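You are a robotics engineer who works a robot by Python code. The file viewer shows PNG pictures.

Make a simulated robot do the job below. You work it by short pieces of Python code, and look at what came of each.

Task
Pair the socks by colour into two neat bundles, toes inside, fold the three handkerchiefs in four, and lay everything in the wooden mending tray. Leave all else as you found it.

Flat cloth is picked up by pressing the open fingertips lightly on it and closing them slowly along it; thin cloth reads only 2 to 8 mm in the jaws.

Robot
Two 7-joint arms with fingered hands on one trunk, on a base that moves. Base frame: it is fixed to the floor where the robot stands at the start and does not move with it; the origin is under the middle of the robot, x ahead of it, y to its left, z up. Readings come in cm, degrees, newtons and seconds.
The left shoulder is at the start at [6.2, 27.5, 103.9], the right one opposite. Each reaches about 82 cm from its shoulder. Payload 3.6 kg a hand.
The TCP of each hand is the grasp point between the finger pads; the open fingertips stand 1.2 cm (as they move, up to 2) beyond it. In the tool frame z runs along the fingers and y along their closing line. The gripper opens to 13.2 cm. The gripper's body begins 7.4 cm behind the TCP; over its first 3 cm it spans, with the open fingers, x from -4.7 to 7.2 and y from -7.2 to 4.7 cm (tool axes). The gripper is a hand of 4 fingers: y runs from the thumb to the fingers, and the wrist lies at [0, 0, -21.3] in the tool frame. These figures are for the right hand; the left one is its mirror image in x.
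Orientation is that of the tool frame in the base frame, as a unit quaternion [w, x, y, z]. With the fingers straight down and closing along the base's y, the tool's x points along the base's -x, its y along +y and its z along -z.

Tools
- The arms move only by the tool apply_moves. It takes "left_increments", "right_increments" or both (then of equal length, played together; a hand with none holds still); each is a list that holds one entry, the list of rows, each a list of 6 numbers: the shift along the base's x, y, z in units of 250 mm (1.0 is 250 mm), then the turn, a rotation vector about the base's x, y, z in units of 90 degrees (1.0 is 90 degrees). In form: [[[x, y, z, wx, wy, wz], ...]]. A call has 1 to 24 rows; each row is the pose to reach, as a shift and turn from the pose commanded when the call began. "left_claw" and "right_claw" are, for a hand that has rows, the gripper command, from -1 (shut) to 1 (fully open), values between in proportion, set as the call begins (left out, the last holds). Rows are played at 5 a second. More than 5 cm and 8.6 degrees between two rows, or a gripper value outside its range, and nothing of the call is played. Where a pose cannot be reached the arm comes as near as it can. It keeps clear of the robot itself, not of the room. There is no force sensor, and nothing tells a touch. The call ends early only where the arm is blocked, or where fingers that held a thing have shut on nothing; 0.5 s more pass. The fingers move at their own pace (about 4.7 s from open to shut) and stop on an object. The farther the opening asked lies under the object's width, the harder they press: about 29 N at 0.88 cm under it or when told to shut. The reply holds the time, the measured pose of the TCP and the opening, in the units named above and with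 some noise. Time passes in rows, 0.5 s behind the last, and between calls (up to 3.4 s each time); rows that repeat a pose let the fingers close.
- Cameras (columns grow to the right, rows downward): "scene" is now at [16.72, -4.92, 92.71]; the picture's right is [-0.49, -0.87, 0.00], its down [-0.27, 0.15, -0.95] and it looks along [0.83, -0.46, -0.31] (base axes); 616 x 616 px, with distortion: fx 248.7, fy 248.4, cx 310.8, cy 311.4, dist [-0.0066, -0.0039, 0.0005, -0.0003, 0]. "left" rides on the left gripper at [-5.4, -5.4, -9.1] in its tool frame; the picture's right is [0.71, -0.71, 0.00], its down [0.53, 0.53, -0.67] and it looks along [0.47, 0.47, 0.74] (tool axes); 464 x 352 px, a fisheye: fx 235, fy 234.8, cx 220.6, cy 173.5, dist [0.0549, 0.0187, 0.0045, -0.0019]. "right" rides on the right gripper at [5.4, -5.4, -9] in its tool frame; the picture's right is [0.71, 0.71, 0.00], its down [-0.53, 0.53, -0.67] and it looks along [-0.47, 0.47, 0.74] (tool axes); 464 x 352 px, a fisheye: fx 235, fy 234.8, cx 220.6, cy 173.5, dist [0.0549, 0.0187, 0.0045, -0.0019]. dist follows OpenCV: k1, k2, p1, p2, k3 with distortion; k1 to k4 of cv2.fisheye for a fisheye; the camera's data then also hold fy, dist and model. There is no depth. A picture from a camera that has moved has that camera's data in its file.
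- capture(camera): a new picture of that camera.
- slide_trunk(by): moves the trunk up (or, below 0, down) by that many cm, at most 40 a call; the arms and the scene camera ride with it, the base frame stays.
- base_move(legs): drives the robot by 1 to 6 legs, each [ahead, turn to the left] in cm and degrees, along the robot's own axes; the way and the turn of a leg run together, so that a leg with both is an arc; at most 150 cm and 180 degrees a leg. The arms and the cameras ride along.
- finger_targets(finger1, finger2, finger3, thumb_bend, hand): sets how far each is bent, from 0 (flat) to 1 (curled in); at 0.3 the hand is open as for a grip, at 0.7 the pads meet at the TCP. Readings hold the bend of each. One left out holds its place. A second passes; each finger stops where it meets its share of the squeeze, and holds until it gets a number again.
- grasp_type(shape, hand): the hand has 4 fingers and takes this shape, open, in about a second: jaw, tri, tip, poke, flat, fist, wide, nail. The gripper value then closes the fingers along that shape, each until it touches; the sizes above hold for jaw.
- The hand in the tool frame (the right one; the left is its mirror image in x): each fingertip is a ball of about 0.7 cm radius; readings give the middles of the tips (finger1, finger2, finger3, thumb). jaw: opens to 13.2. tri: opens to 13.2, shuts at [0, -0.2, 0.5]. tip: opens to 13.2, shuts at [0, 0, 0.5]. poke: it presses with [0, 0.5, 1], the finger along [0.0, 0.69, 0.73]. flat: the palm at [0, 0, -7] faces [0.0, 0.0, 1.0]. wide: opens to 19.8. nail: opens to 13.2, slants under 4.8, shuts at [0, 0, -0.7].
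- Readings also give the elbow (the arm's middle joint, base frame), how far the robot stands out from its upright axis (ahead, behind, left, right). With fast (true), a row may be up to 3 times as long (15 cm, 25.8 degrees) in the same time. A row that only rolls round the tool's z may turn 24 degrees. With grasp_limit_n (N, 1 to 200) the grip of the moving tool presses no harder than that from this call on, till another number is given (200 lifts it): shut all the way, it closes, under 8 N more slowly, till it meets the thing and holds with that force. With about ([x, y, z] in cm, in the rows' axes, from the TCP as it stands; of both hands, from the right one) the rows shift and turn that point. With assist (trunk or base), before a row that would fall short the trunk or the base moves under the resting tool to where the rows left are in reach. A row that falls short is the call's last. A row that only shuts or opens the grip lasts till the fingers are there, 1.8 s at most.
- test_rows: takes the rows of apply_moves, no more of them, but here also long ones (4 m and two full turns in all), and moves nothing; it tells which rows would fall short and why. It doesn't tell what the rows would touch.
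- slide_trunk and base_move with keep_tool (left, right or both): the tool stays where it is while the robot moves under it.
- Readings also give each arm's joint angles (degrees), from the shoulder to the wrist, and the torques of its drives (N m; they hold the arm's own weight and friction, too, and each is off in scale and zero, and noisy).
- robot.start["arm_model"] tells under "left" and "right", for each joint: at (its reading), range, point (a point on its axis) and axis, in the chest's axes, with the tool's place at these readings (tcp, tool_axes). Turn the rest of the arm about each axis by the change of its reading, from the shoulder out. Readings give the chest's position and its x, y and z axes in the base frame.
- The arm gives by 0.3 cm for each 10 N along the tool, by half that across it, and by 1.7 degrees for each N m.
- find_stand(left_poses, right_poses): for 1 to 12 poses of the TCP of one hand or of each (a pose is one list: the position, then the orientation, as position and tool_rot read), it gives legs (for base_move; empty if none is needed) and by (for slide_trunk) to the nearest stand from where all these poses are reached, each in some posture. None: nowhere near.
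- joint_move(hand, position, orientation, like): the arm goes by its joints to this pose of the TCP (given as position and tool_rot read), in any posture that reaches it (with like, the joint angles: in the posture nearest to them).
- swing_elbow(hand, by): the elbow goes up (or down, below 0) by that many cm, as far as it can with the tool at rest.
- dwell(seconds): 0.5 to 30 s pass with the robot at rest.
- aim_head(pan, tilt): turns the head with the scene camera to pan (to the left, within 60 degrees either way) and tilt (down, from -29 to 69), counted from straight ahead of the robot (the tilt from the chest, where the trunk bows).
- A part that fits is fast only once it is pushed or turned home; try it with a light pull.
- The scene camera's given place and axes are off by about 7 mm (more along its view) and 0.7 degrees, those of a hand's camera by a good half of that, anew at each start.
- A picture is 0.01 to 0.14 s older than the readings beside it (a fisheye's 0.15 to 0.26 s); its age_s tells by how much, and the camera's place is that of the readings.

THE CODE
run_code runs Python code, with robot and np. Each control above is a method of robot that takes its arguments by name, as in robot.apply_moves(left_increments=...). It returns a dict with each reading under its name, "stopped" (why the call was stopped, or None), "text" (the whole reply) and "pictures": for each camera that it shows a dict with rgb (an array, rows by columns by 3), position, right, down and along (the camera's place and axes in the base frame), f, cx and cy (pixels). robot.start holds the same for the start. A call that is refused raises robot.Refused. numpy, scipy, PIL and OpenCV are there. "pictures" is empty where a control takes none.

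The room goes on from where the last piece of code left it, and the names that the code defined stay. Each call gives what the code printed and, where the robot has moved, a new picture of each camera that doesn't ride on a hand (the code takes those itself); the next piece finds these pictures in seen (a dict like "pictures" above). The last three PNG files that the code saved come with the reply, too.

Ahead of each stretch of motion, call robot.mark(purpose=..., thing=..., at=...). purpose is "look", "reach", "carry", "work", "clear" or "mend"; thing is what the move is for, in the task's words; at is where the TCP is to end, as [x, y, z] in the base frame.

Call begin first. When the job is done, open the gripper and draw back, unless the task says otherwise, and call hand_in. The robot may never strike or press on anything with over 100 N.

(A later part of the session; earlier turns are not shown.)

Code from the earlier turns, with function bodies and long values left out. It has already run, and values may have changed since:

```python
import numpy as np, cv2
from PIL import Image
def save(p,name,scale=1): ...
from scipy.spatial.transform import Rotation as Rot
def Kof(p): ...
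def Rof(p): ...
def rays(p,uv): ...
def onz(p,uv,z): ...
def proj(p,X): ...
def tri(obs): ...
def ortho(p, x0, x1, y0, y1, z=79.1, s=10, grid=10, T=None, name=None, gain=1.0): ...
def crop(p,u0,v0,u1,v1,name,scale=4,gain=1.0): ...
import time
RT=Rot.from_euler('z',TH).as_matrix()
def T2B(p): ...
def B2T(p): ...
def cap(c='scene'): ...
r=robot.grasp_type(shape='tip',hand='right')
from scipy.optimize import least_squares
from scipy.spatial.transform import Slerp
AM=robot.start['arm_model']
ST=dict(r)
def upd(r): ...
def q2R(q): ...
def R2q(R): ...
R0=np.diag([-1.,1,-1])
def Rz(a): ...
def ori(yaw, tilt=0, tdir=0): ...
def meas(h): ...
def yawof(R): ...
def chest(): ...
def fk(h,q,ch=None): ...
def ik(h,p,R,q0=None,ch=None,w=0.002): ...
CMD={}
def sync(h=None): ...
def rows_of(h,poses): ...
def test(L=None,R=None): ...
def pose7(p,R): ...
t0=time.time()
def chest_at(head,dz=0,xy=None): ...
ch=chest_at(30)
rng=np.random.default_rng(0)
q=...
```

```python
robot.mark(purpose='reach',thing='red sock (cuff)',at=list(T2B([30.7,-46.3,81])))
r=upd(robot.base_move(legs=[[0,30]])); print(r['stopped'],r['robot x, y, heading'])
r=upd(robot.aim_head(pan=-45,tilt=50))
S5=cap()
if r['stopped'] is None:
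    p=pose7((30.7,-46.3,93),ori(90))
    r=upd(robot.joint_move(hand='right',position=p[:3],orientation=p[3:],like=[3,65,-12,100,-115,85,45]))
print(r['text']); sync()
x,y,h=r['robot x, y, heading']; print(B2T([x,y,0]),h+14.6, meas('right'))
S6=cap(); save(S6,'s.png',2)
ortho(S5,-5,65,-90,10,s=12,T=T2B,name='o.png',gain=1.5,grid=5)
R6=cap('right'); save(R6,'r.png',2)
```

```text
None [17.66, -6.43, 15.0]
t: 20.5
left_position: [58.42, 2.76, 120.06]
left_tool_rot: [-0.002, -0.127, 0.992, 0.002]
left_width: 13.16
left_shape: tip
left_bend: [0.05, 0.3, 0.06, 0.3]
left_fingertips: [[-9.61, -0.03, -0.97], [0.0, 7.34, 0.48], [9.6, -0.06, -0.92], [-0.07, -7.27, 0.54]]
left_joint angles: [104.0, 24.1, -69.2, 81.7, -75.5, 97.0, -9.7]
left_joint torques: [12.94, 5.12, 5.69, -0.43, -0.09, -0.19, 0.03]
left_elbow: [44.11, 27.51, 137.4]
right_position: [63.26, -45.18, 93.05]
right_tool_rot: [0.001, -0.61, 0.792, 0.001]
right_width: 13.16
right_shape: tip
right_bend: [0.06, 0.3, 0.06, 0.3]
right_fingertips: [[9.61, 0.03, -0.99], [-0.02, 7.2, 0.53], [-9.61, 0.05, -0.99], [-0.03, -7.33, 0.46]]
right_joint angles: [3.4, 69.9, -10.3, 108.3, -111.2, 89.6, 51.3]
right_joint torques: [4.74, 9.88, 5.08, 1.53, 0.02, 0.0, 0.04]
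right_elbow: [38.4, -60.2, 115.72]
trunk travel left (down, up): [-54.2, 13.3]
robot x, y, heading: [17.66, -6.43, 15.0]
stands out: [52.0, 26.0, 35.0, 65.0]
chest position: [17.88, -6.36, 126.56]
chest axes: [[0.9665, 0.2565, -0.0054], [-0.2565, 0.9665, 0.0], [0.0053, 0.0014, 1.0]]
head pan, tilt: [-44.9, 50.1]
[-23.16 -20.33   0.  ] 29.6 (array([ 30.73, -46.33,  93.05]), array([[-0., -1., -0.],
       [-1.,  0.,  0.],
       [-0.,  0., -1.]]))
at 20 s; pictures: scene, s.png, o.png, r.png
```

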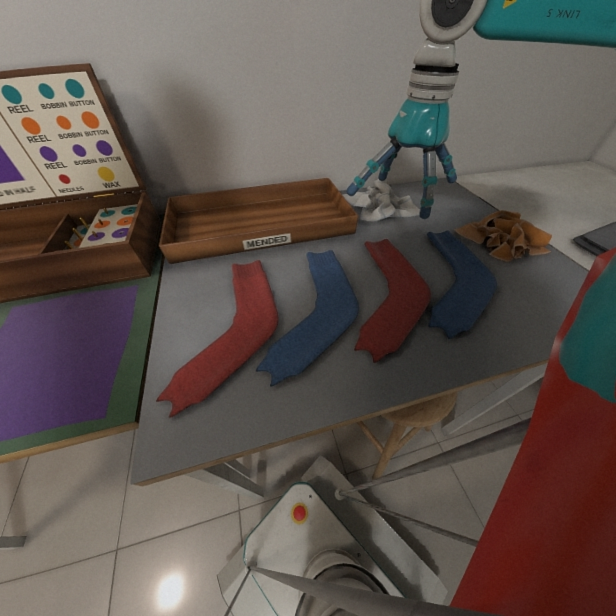

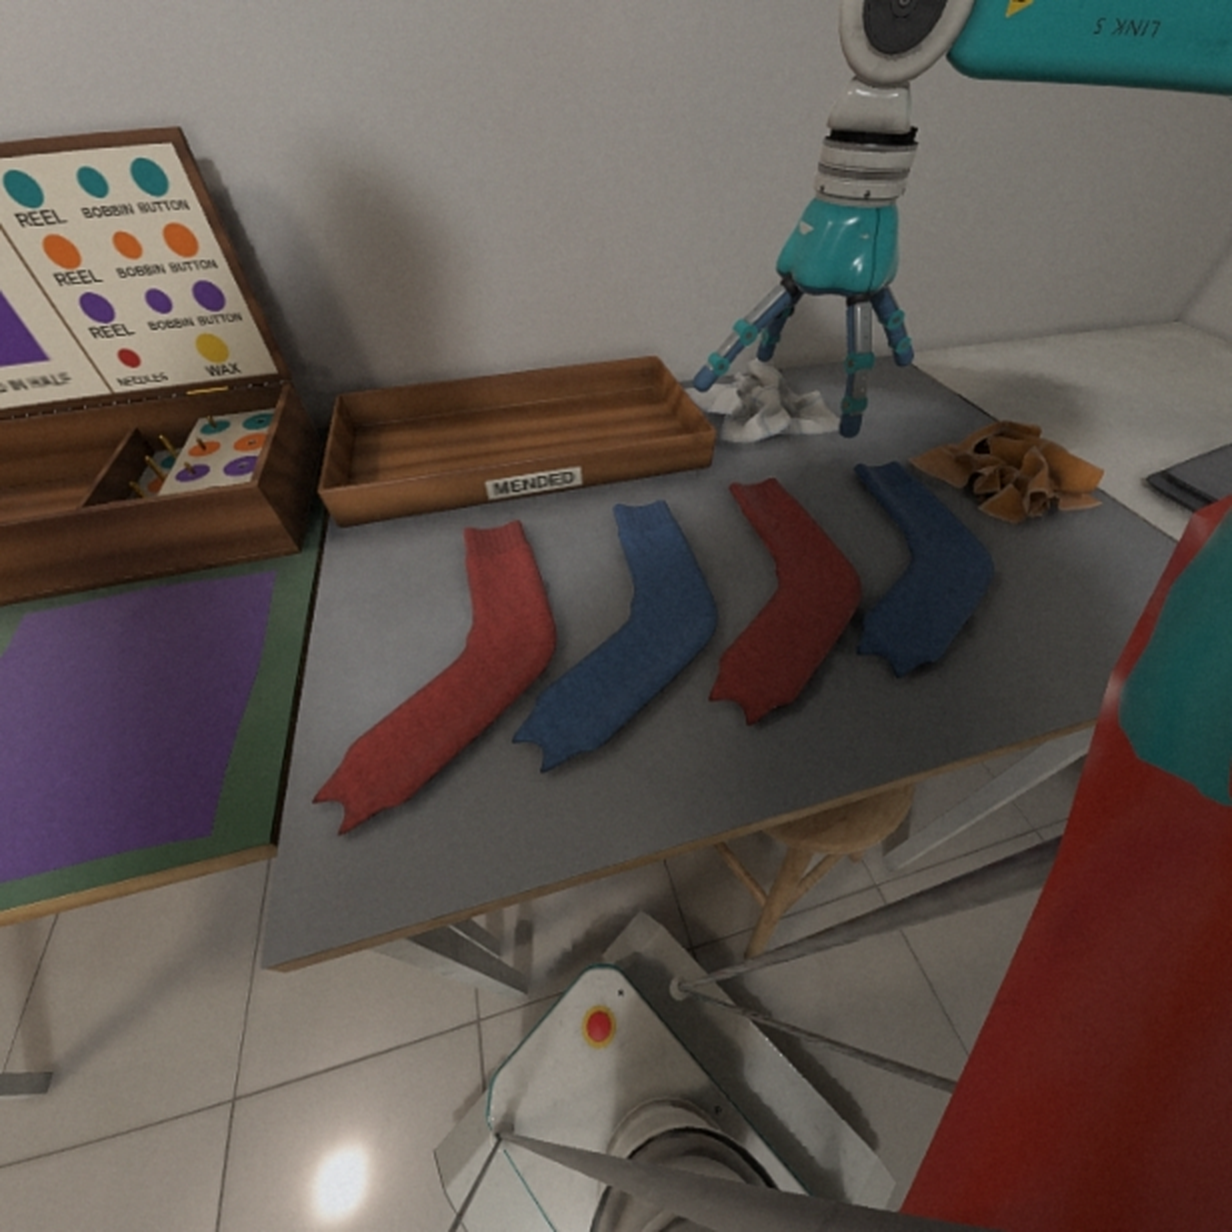

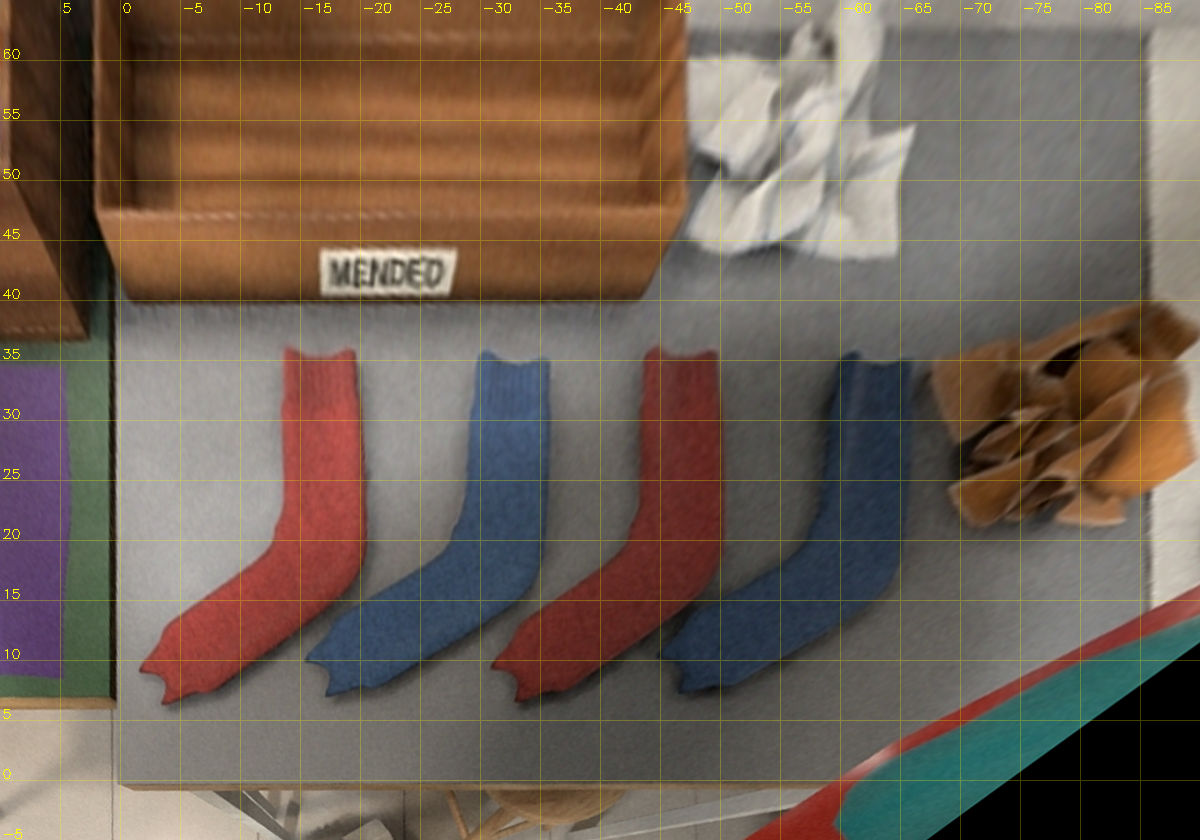

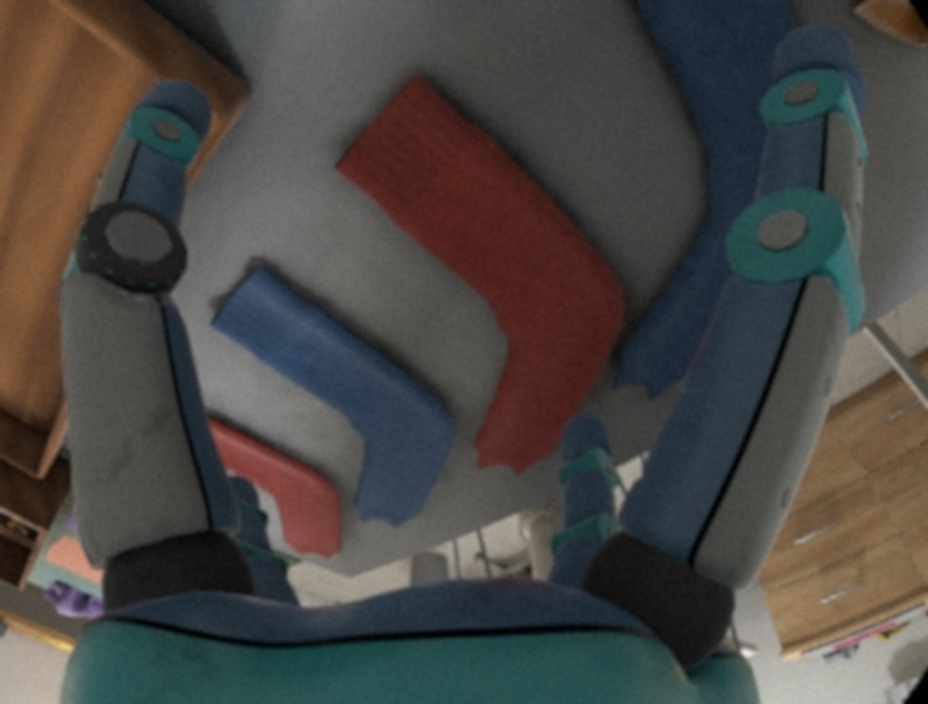

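```python
def triT(obs):
    X,e=tri(obs); return B2T(X),np.round(e,2)
for a,b in (((365,242),(168,82.5)),((387.5,239.5),(208.5,37.5)),((307,253),(105.5,161.5)),((332,250.5),(130,133.5)),((356,271-0),(0,0))):
    if b!=(0,0): print(triT([(S6,a),(R6,b)]))
print('tray corner',triT([(S6,(356,231)),(R6,(124,45))]))
def tips(h):
    p,R=meas(h); return np.array(ST[h+'_fingertips'])@R.T+p
def overlay(p,ptsT,name,box=None,scale=4,gain=1.3,rad=None):
    u0,v0,u1,v1=box if box else (0,0,p['rgb'].shape[1],p['rgb'].shape[0])
    a=np.clip(p['rgb'][v0:v1,u0:u1].astype(float)*gain,0,255).astype(np.uint8)
    a=cv2.resize(a,None,fx=scale,fy=scale,interpolation=cv2.INTER_CUBIC)
    if len(ptsT):
        B=T2B(ptsT)
        for (u,v),X in zip(proj(p,B),B):
            rr=3 if rad is None else int(rad*p['f']/np.linalg.norm(X-p['position'])*scale)
            cv2.circle(a,(int((u+.5-u0)*scale),int((v+.5-v0)*scale)),rr,(255,255,0),1)
    Image.fromarray(a).save(name)
overlay(S6,tips('right'),'c.png',(330,120,480,270),7,rad=.7)
overlay(R6,tips('right'),'r.png',None,2,rad=.7)
ortho(R6,5,45,-65,-20,z=79.6,s=20,T=T2B,name='o.png',gain=1.5,grid=5)
```

```text
(array([ 34.11, -42.94,  80.55]), array([0.24, 0.24]))
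(array([ 34.18, -48.6 ,  80.1 ]), array([0.23, 0.23]))
(array([ 33.97, -29.45,  80.49]), array([0.34, 0.34]))
(array([ 33.68, -35.04,  80.16]), array([0.27, 0.27]))
tray corner (array([ 39.55, -43.  ,  80.1 ]), array([0.32, 0.32]))
at 20 s; pictures: c.png, r.png, o.png
```

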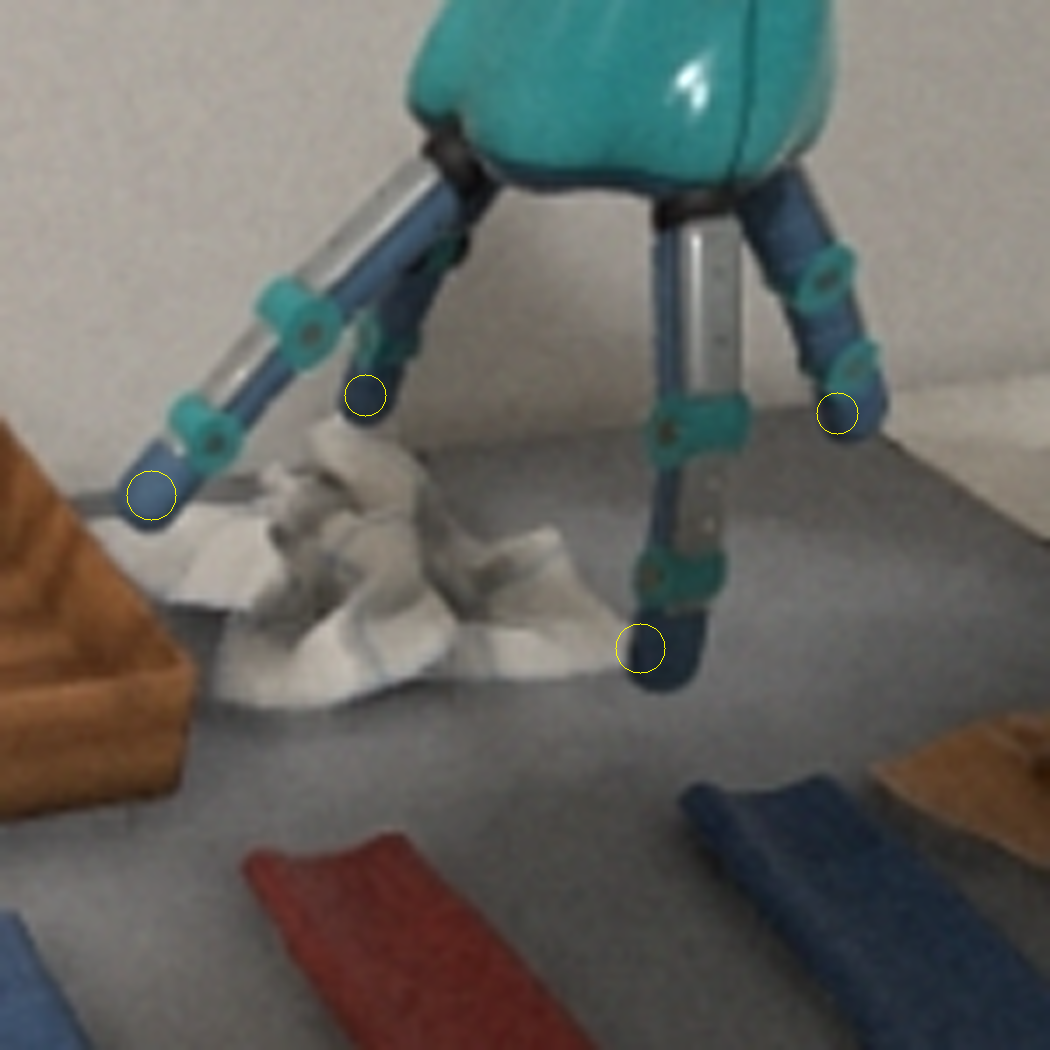

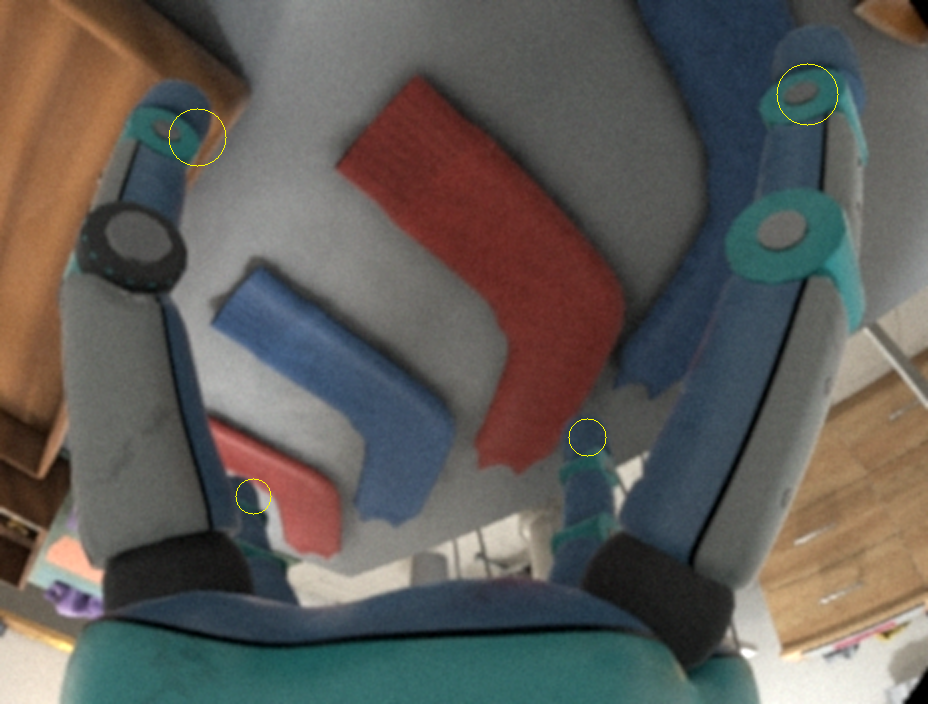

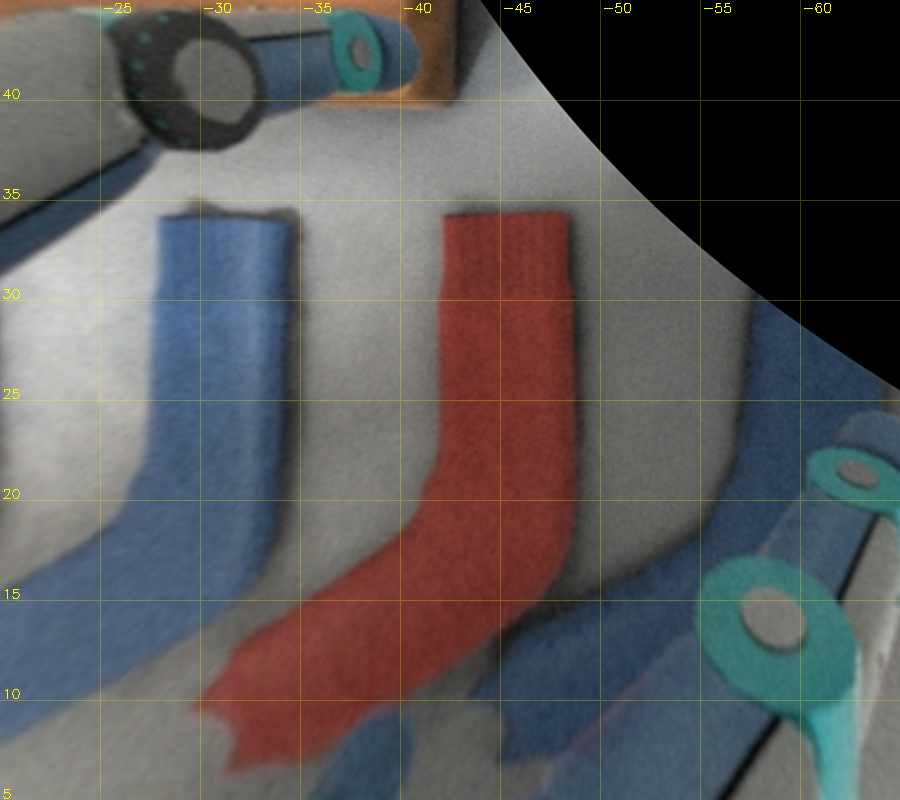

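```python
def claw(w): return float(np.clip(w/13.2*2-1,-1,1))
def angd(A,B): return np.degrees(Rot.from_matrix(A@B.T).magnitude())
def dense(start,wps,rnd=3.0):
    # piecewise-linear path through waypoints with rounded corners; returns dense P, rotations, arclength
    ps=[np.array(start[0],float)]+[np.array(w[0],float) for w in wps]; Rs=[start[1]]
    for w in wps: Rs.append(Rs[-1] if w[1] is None else w[1])
    seg=[max(np.linalg.norm(ps[i+1]-ps[i]),angd(Rs[i+1],Rs[i])*0.56,1e-3) for i in range(len(wps))]
    s=np.r_[0,np.cumsum(seg)]
    sl=Slerp(s,Rot.from_matrix(np.array(Rs))); ps=np.array(ps)
    lin=lambda t: np.array([np.interp(t,s,ps[:,k]) for k in range(3)])
    def at(t):
        t=float(np.clip(t,0,s[-1])); p=lin(t)
        for i in range(1,len(s)-1):
            d=min(rnd,seg[i-1]/2,seg[i]/2)
            if d>1e-3 and abs(t-s[i])<d:
                u=(t-s[i]+d)/(2*d); p=(1-u)**2*lin(s[i]-d)+2*u*(1-u)*ps[i]+u*u*lin(s[i]+d)
        return p,sl([t]).as_matrix()[0]
    return at,s[-1]
def prof(n,a=0.25):
    t=(np.arange(n)+.5)/n; v=np.minimum(1,np.minimum(t,1-t)/a*0.75+0.25); c=np.cumsum(v); return c/c[-1]
def path(h,wps,v=3.5,n=None,rnd=3.0):
    at,L=dense(CMD[h],wps,rnd)
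    if n is None:
        n=1
        while np.max(np.diff(np.r_[0,prof(n)]))*L>v: n+=1
    return [at(u*L) for u in prof(n)]
def nrows(h,wps,v=3.5): return len(path(h,wps,v))
def play(L=None,R=None,lw=None,rw=None,quiet=False,**extra):
    n=max(len(L or []),len(R or []))
    if L: L=L+[L[-1]]*(n-len(L))
    if R: R=R+[R[-1]]*(n-len(R))
    k=int(np.ceil(n/24)); b=np.linspace(0,n,k+1).round().astype(int)
    for i in range(k):
        kw=dict(extra)
        for h,Ps,w in(('left',L,lw),('right',R,rw)):
            if Ps:
                kw[h+'_increments']=[rows_of(h,Ps[b[i]:b[i+1]])]
                if w is not None and i==0: kw[h+'_claw']=claw(w)
        r=upd(robot.apply_moves(**kw))
        for h,Ps in(('left',L),('right',R)):
            if Ps: CMD[h]=(np.array(Ps[b[i+1]-1][0],float),Ps[b[i+1]-1][1])
        first=r['text'].split('\n')[0]
        if r['stopped'] or not first.startswith('t:'):
            print('!!',r['stopped'],r['text'][:r['text'].find('t: ')+1][:600])
            if r['stopped']:
                for h,Ps in(('left',L),('right',R)):
                    if Ps: sync(h)
                break
    if not quiet: rep([h for h,Ps in(('left',L),('right',R)) if Ps])
    return r
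def rep(hs=('left','right')):
    for h in hs:
        p,R=meas(h); print(f"t={ST['t']} {h} p={p} err={p-CMD[h][0]} aerr={angd(R,CMD[h][1]):.1f} yaw={yawof(R):.0f} w={ST[h+'_width']} bend={ST[h+'_bend']} tips={ST[h+'_fingertips'][1]},{ST[h+'_fingertips'][3]}\n     q={ST[h+'_joint angles']} tq={ST[h+'_joint torques']}")
def go(L=None,R=None,lw=None,rw=None,v=3.5,n=None,rnd=3.0,check=True,**extra):
    if n is None: n=max(nrows('left',L,v) if L else 0,nrows('right',R,v) if R else 0)
    PL=path('left',L,n=n,rnd=rnd) if L else None; PR=path('right',R,n=n,rnd=rnd) if R else None
    if check and not ok(PL,PR): return None
    return play(PL,PR,lw,rw,**extra)
def ok(PL=None,PR=None):
    n=max(len(PL or []),len(PR or []))
    idx=np.unique(np.linspace(0,n-1,min(n,24)).round().astype(int))
    pick=lambda P_: [P_[min(i,len(P_)-1)] for i in idx] if P_ else None
    tx=test(pick(PL),pick(PR))
    if 'fall short' in tx: print('NOT PLAYED:',[l for l in tx.split('\n') if 'fall short' in l]); return False
    return True
r=go(R=[((30.6,-45.6,82.6),ori(90))],rw=4.6,n=14)
print(r['text'])
for z in (82.0,81.7,81.4):
    r=go(R=[((30.6,-45.6,z),ori(90))],n=1,check=False)
    if meas('right')[0][2]-z>0.15: break
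A=cap(); B=cap('right'); overlay(A,tips('right'),'c.png',(320,170,460,300),7,rad=.7); save(B,'r.png',2)
```

```text
t=23.8 right p=[ 30.58 -45.64  82.53] err=[-0.02 -0.04 -0.07] aerr=0.5 yaw=90 w=4.68 bend=[0.06, 0.56, 0.06, 0.56] tips=[-0.02, 2.99, 0.5],[0.03, -3.06, 0.52]
     q=[4.8, 60.1, -20.8, 97.0, -122.0, 80.3, 47.2] tq=[4.39, 8.81, 4.58, 2.34, 0.03, -0.06, -0.01]
t: 23.8
left_position: [58.43, 2.76, 120.06]
left_tool_rot: [-0.002, -0.127, 0.992, 0.002]
left_width: 13.16
left_shape: tip
left_bend: [0.05, 0.3, 0.06, 0.3]
left_fingertips: [[-9.61, -0.03, -0.97], [0.0, 7.34, 0.48], [9.6, -0.06, -0.92], [-0.07, -7.27, 0.54]]
left_joint angles: [104.0, 24.1, -69.2, 81.7, -75.5, 97.0, -9.7]
left_joint torques: [12.71, 5.31, 5.62, -0.35, -0.04, -0.24, 0.03]
left_elbow: [44.11, 27.51, 137.4]
right_position: [63.29, -44.48, 82.53]
right_tool_rot: [-0.003, -0.614, 0.79, 0.0]
right_width: 4.68
right_shape: tip
right_bend: [0.06, 0.56, 0.06, 0.56]
right_fingertips: [[9.57, -0.07, -0.89], [-0.02, 2.99, 0.5], [-9.53, 0.03, -0.88], [0.03, -3.06, 0.52]]
right_joint angles: [4.8, 60.1, -20.8, 97.0, -122.0, 80.3, 47.2]
right_joint torques: [4.39, 8.81, 4.58, 2.34, 0.03, -0.06, -0.01]
right_elbow: [38.39, -57.5, 110.6]
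right joints allow a turn about the tool's z of: [160.0, -230.0]
trunk travel left (down, up): [-54.2, 13.3]
robot x, y, heading: [17.66, -6.43, 15.0]
stands out: [52.0, 25.0, 35.0, 62.0]
chest position: [17.89, -6.37, 126.55]
chest axes: [[0.9665, 0.2564, -0.0055], [-0.2565, 0.9666, 0.0001], [0.0053, 0.0013, 1.0]]
head pan, tilt: [-44.9, 50.1]
t=24.4 right p=[ 30.55 -45.56  82.  ] err=[-0.05  0.04  0.  ] aerr=0.5 yaw=90 w=4.68 bend=[0.06, 0.56, 0.06, 0.56] tips=[-0.02, 2.99, 0.5],[0.03, -3.06, 0.52]
     q=[4.9, 59.6, -21.3, 96.3, -122.6, 79.8, 47.0] tq=[4.37, 8.44, 4.48, 2.58, -0.01, -0.09, 0.07]
t=24.9 right p=[ 30.58 -45.6   81.65] err=[-0.02 -0.   -0.05] aerr=0.5 yaw=90 w=4.68 bend=[0.06, 0.56, 0.06, 0.56] tips=[-0.02, 2.99, 0.5],[0.03, -3.06, 0.52]
     q=[4.9, 59.3, -21.5, 95.7, -122.7, 79.3, 46.7] tq=[4.95, 8.74, 4.51, 2.18, 0.0, -0.04, 0.02]
t=25.3 right p=[ 30.57 -45.56  81.54] err=[-0.03  0.04  0.14] aerr=0.5 yaw=90 w=4.68 bend=[0.06, 0.56, 0.06, 0.56] tips=[-0.02, 2.99, 0.5],[0.03, -3.06, 0.52]
     q=[4.9, 59.2, -21.6, 95.6, -122.9, 79.2, 46.7] tq=[4.58, 7.82, 3.68, 1.76, 0.07, -0.14, 0.04]
at 25 s; pictures: scene, c.png, r.png
```

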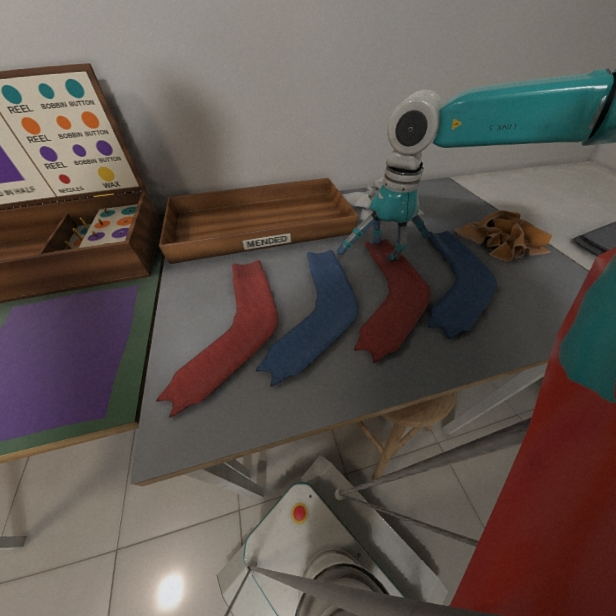

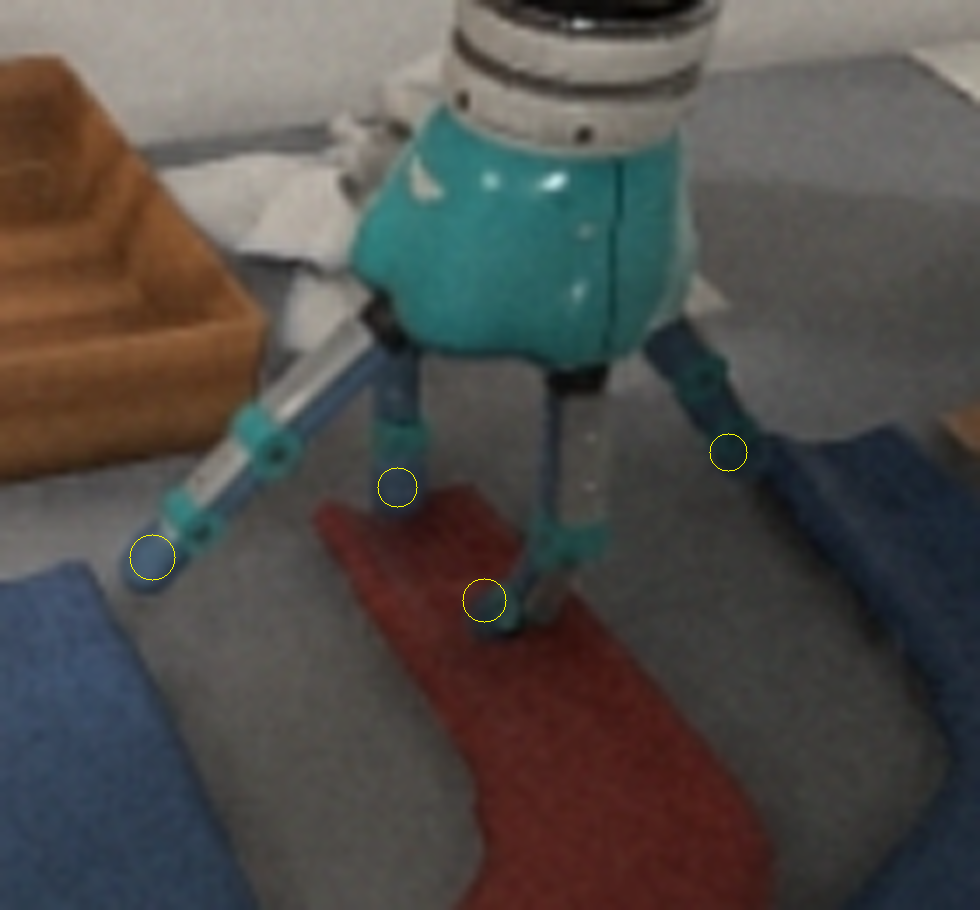

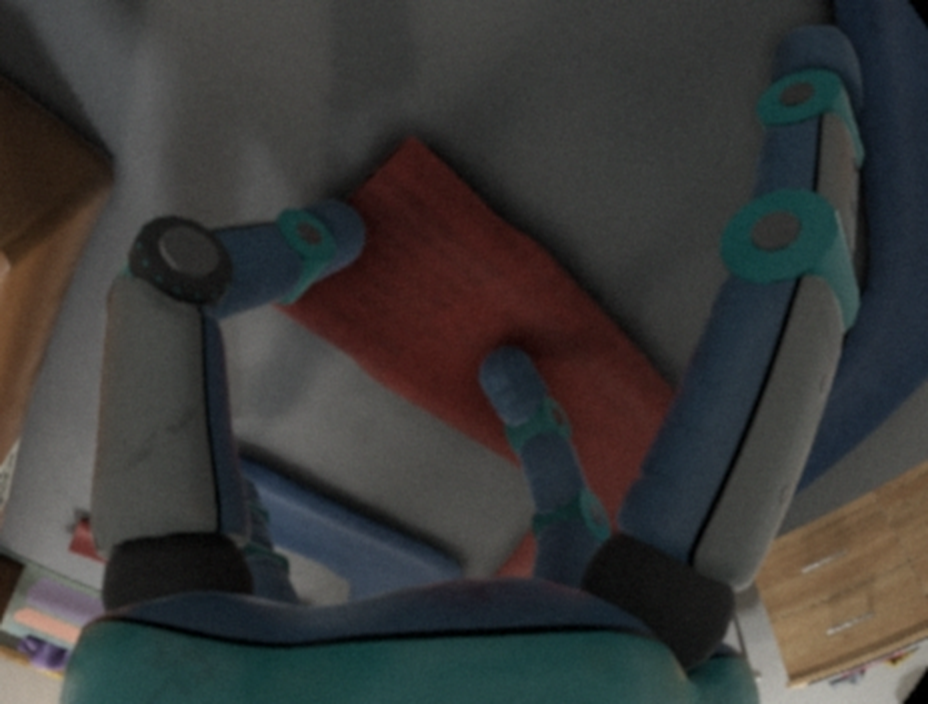

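```python
def hold(h,n): return [CMD[h]]*n
robot.mark(purpose='work',thing='red sock (pinch the cuff)',at=list(T2B([30.6,-45.6,81.3])))
r=play(R=[(np.array((30.6,-45.6,81.28)),ori(90))]*9,rw=0)
B=cap('right'); save(B,'r0.png',2)
robot.mark(purpose='carry',thing='red sock',at=list(T2B([28,-45.6,88])))
r=go(R=[((29,-45.6,88),None)],v=2)
A=cap(); B=cap('right'); overlay(A,[],'c.png',(300,140,480,370),5); save(B,'r.png',2)
```

```text
t=27.6 right p=[ 30.58 -45.55  81.72] err=[-0.02  0.05  0.44] aerr=0.4 yaw=90 w=0.0 bend=[0.06, 0.68, 0.06, 0.7] tips=[0.02, 0.92, 0.7],[0.04, -0.6, 0.69]
     q=[4.9, 59.3, -21.5, 95.7, -122.9, 79.2, 46.7] tq=[2.82, 7.59, 2.74, 1.34, 0.06, -0.08, 0.08]
t=29.2 right p=[ 28.92 -45.55  87.97] err=[-0.08  0.05 -0.03] aerr=0.5 yaw=90 w=0.0 bend=[0.28, 0.69, 0.28, 0.7] tips=[0.02, 0.74, 0.6],[-0.02, -0.46, 0.61]
     q=[1.8, 65.5, -15.3, 107.7, -117.6, 85.8, 52.2] tq=[4.32, 8.95, 4.85, 1.79, 0.01, -0.07, -0.04]
at 29 s; pictures: scene, r0.png, c.png, r.png
```

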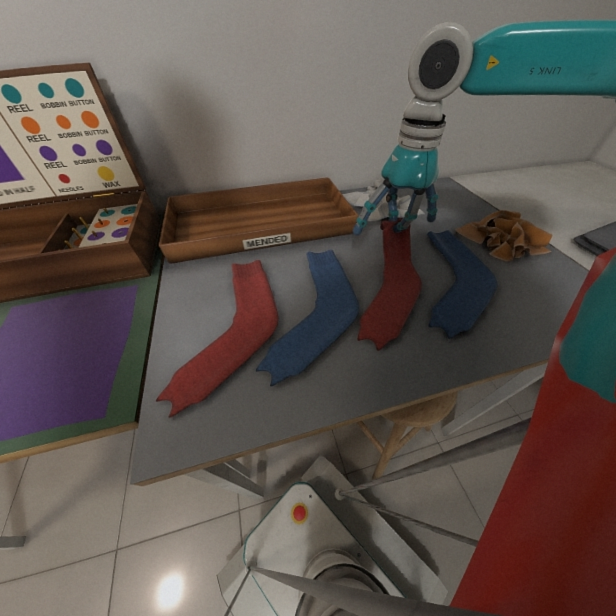

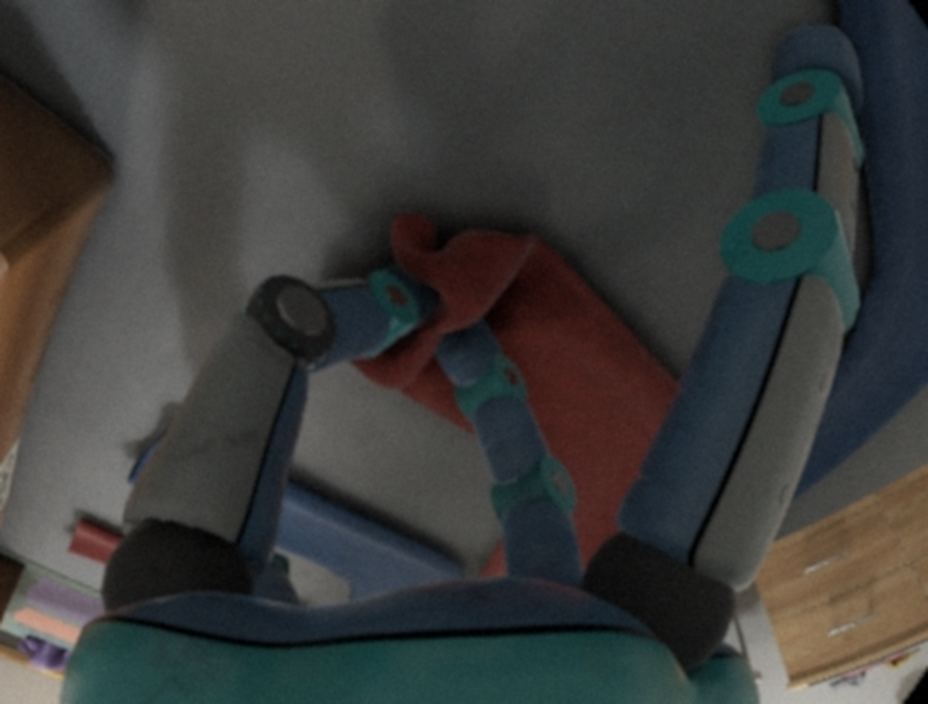

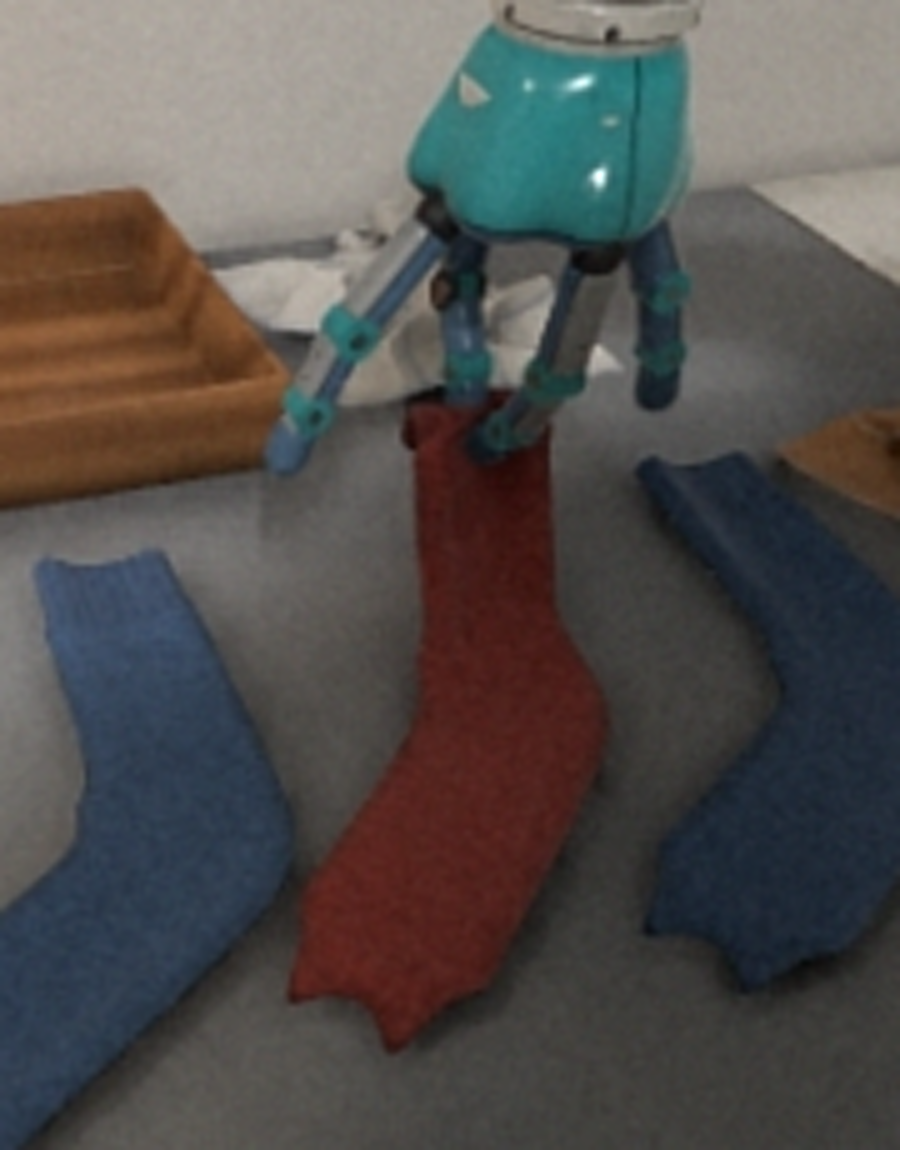

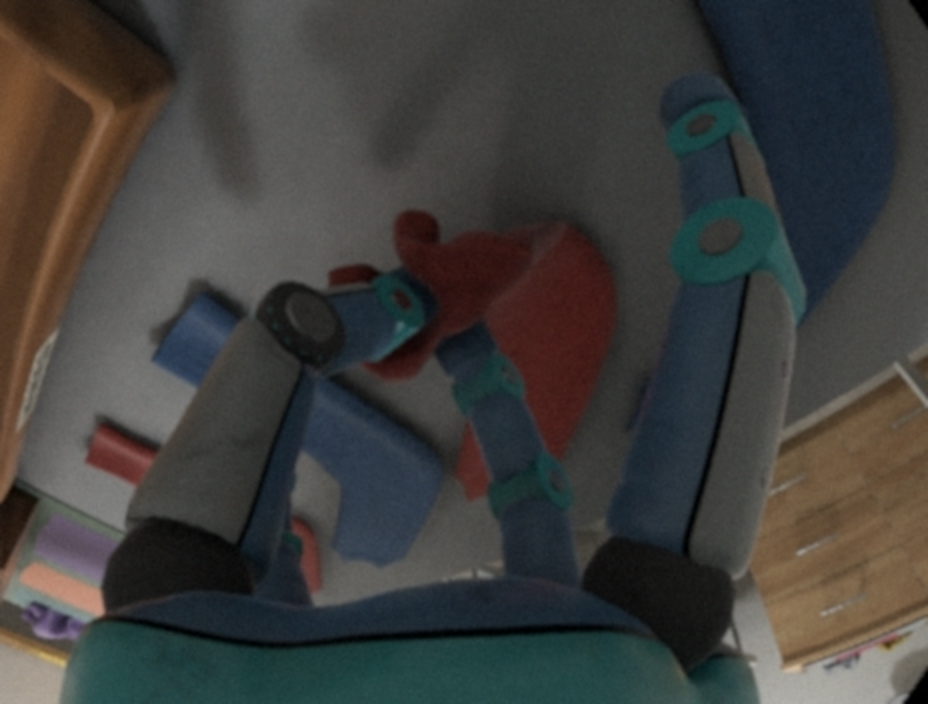

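```python
print(ST['right_fingertips'])
robot.mark(purpose='carry',thing='red sock onto its mate',at=list(T2B([17,-13,111])))
r=go(R=[((22,-43,102),None),((19,-37,112),None),((17,-14,111),None)],v=3.2)
print(ST['right_fingertips'])
A=cap(); B=cap('right'); save(A,'s.png',2); save(B,'r.png',2); C=cap('left'); save(C,'l.png',2)
```

```text
[[7.51, 0.01, 0.33], [0.02, 0.74, 0.6], [-7.47, 0.03, 0.36], [-0.02, -0.46, 0.61]]
t=33.6 right p=[ 16.99 -13.97 110.89] err=[-0.01  0.03 -0.11] aerr=0.4 yaw=90 w=0.0 bend=[0.28, 0.69, 0.28, 0.7] tips=[0.02, 0.74, 0.6],[-0.02, -0.46, 0.61]
     q=[78.4, 47.9, -60.7, 116.2, -87.1, 98.2, 112.7] tq=[9.98, 3.95, 5.45, 0.32, -0.02, -0.11, 0.02]
[[7.51, 0.01, 0.33], [0.02, 0.74, 0.6], [-7.47, 0.03, 0.36], [-0.02, -0.46, 0.61]]
at 35 s; pictures: scene, s.png, r.png, l.png
```

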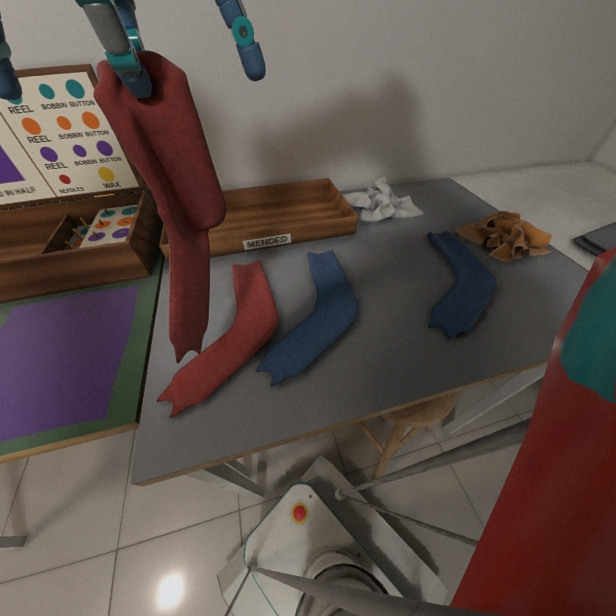

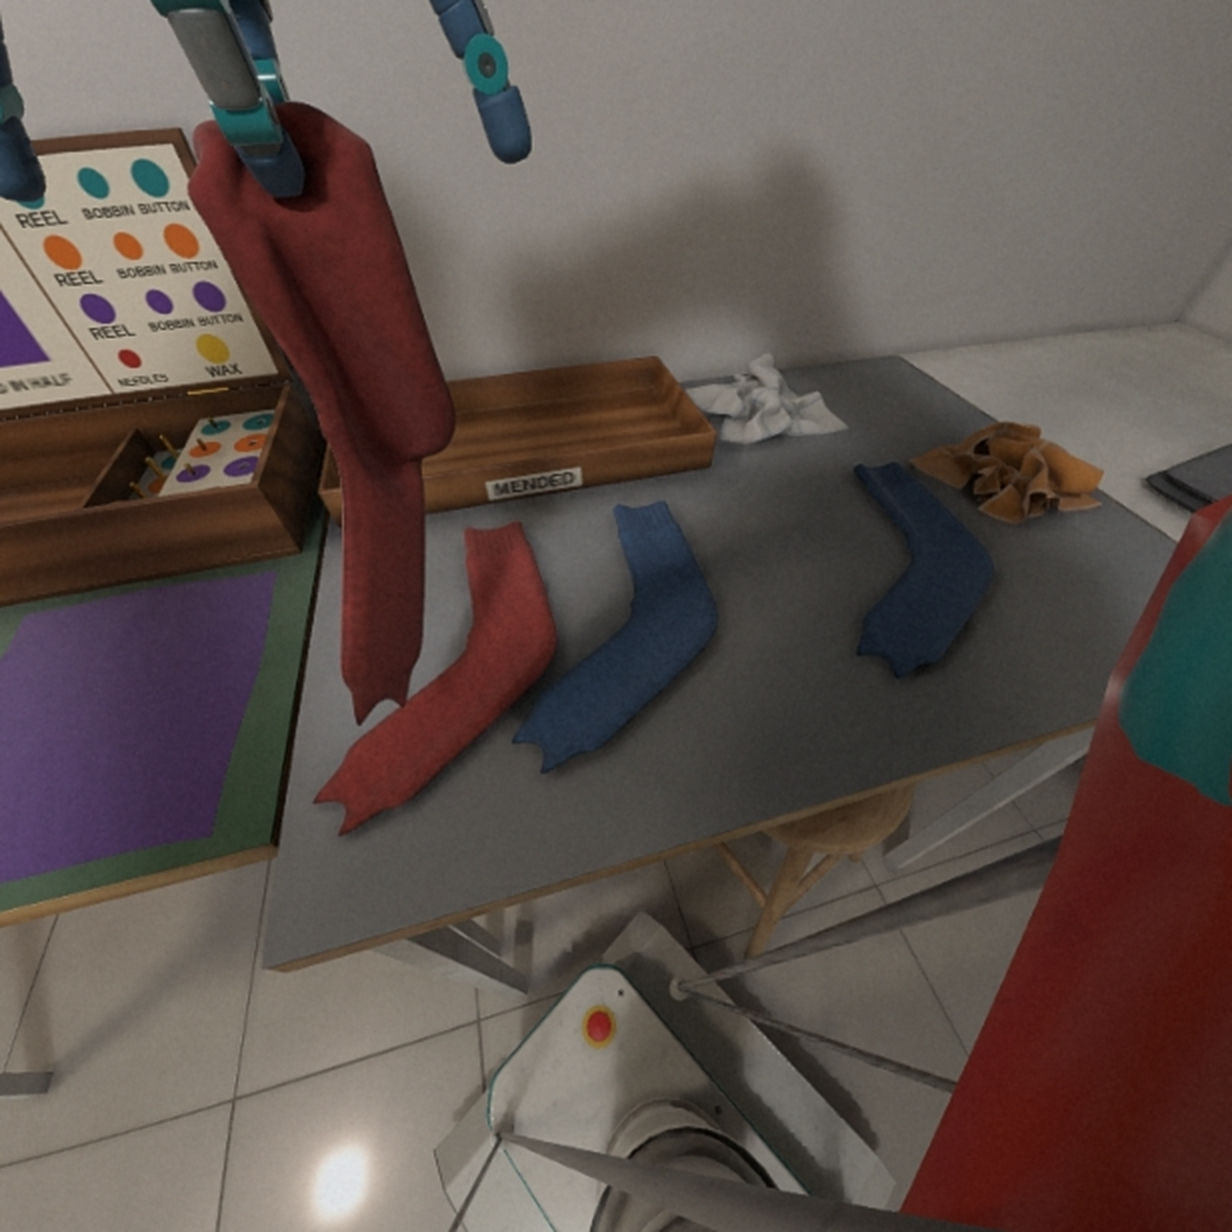

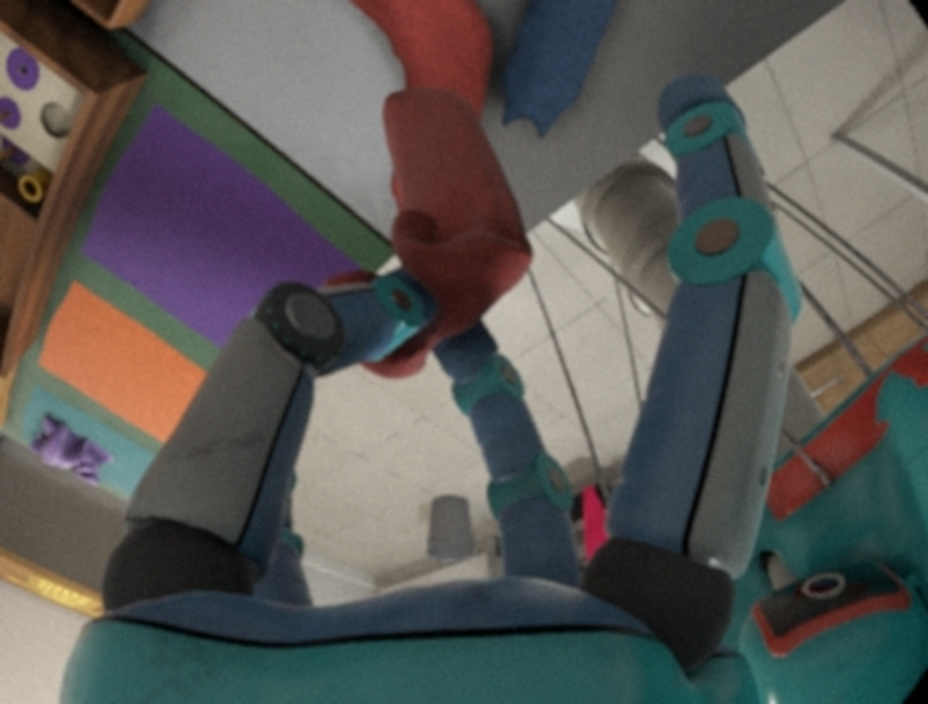

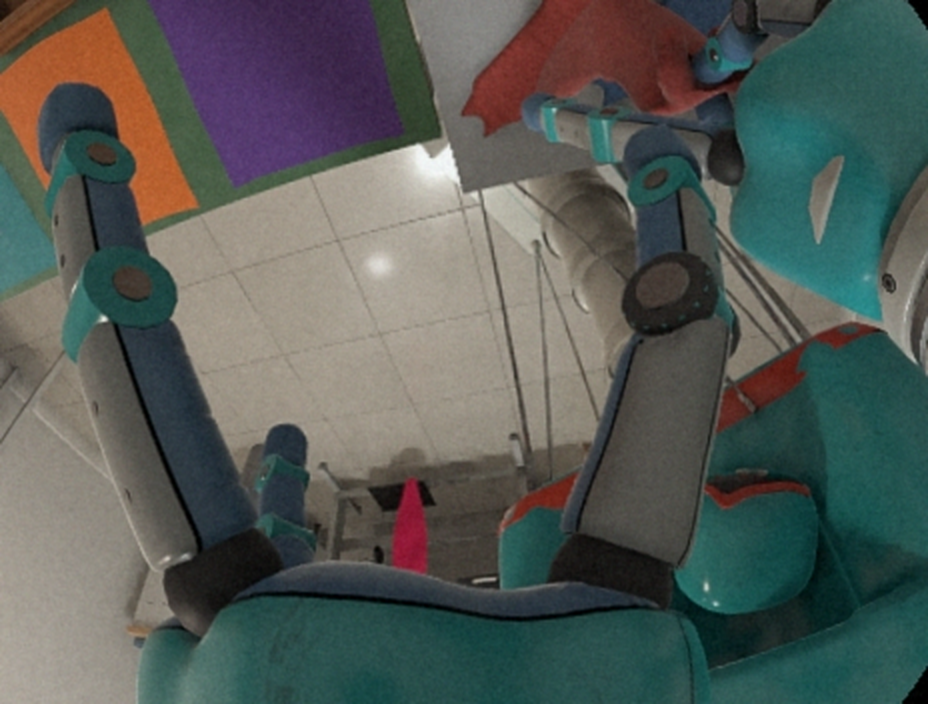

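```python
for z in (80,81,82,83,84): print(B2T(onz(A,[(180,362),(201,353),(227,215)],z)))
print(meas('left')[0],yawof(meas('left')[1]))
print('mate toe',B2T(onz(A,[(157,400.5),(170.5,416.5),(232.5,264),(260,261)],80)))
sync('left')
print(test(L=[((2,22,116),ori(125))]))
print(test(R=[((10,-5,109),ori(60)),((17,-14,97),ori(70)),((30.6,-15.5,82),ori(90))]))
```

```text
[[ 13.85  -4.78  80.  ]
 [ 14.62  -7.79  80.  ]
 [ 55.2  -13.96  80.  ]]
[[ 13.18  -5.2   81.  ]
 [ 13.92  -8.12  81.  ]
 [ 53.28 -14.1   81.  ]]
[[ 12.5   -5.62  82.  ]
 [ 13.22  -8.45  82.  ]
 [ 51.36 -14.25  82.  ]]
[[ 11.83  -6.04  83.  ]
 [ 12.52  -8.78  83.  ]
 [ 49.43 -14.39  83.  ]]
[[ 11.15  -6.46  84.  ]
 [ 11.82  -9.11  84.  ]
 [ 47.51 -14.53  84.  ]]
[ 14.    -1.12 120.01] 29.190676796380853
mate toe [[  8.61  -2.12  80.  ]
 [  5.93  -4.04  80.  ]
 [ 34.8  -13.94  80.  ]
 [ 34.26 -19.57  80.  ]]
every row is in reach
left fingertips at the last pose, as now bent (base frame): [[49.2, 37.1, 117.2], [45.7, 25.6, 115.7], [55.9, 19.2, 117.1], [59.4, 30.7, 115.7]]
right hand would fall short: row 1, 2 (row 1: the arm would meet the other arm; short by 5.3 cm and 14.0 degrees; another posture of the arm reaches the last pose; with assist the robot looks for a place from which the rows are in reach)
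right fingertips at the last pose, as now bent (base frame): [[69.0, -22.5, 81.6], [70.1, -15.1, 81.3], [72.7, -8.0, 81.5], [71.4, -15.4, 81.3]]
at 35 s; pictures: scene
```

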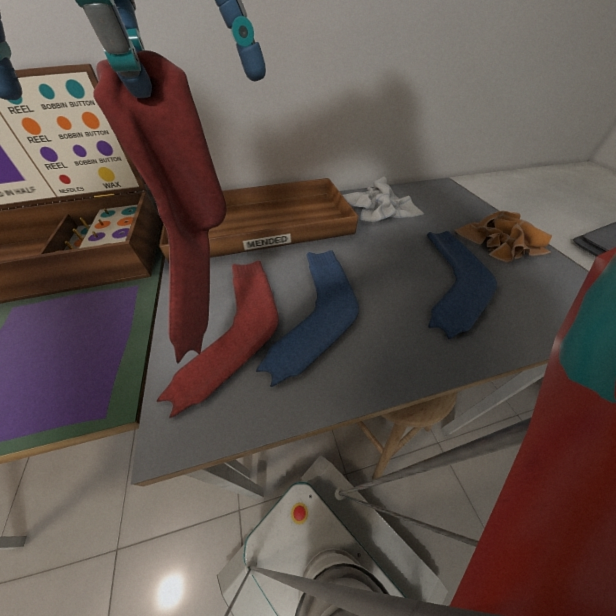

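```python
robot.mark(purpose='carry',thing='red sock onto its mate',at=list(T2B([28.5,-16.3,82.5])))
r=go(L=[((6,16,118),ori(80)),((2,22,116),ori(125))],R=[((12,-13.5,111),ori(75)),((6.3,-10.5,109.5),ori(55))],v=3.0)
A=cap(); save(A,'s.png',2); C=cap('left'); save(C,'l.png',2)
```

```text
t=39.9 left p=[  1.96  21.96 116.21] err=[-0.04 -0.04  0.21] aerr=0.3 yaw=125 w=13.16 bend=[0.05, 0.3, 0.06, 0.3] tips=[0.0, 7.34, 0.48],[-0.07, -7.27, 0.54]
     q=[91.3, 67.2, -73.6, 109.2, -75.2, 91.1, 67.2] tq=[11.56, 3.82, 5.8, -0.26, -0.02, -0.15, -0.02]
t=39.9 right p=[  6.31 -10.48 109.44] err=[ 0.01  0.02 -0.06] aerr=0.5 yaw=55 w=0.0 bend=[0.28, 0.69, 0.28, 0.7] tips=[0.02, 0.74, 0.6],[-0.02, -0.46, 0.61]
     q=[82.8, 33.1, -65.1, 121.7, -88.3, 96.7, 168.7] tq=[9.6, 3.51, 5.06, 0.19, 0.05, 0.01, 0.02]
at 40 s; pictures: scene, s.png, l.png
```

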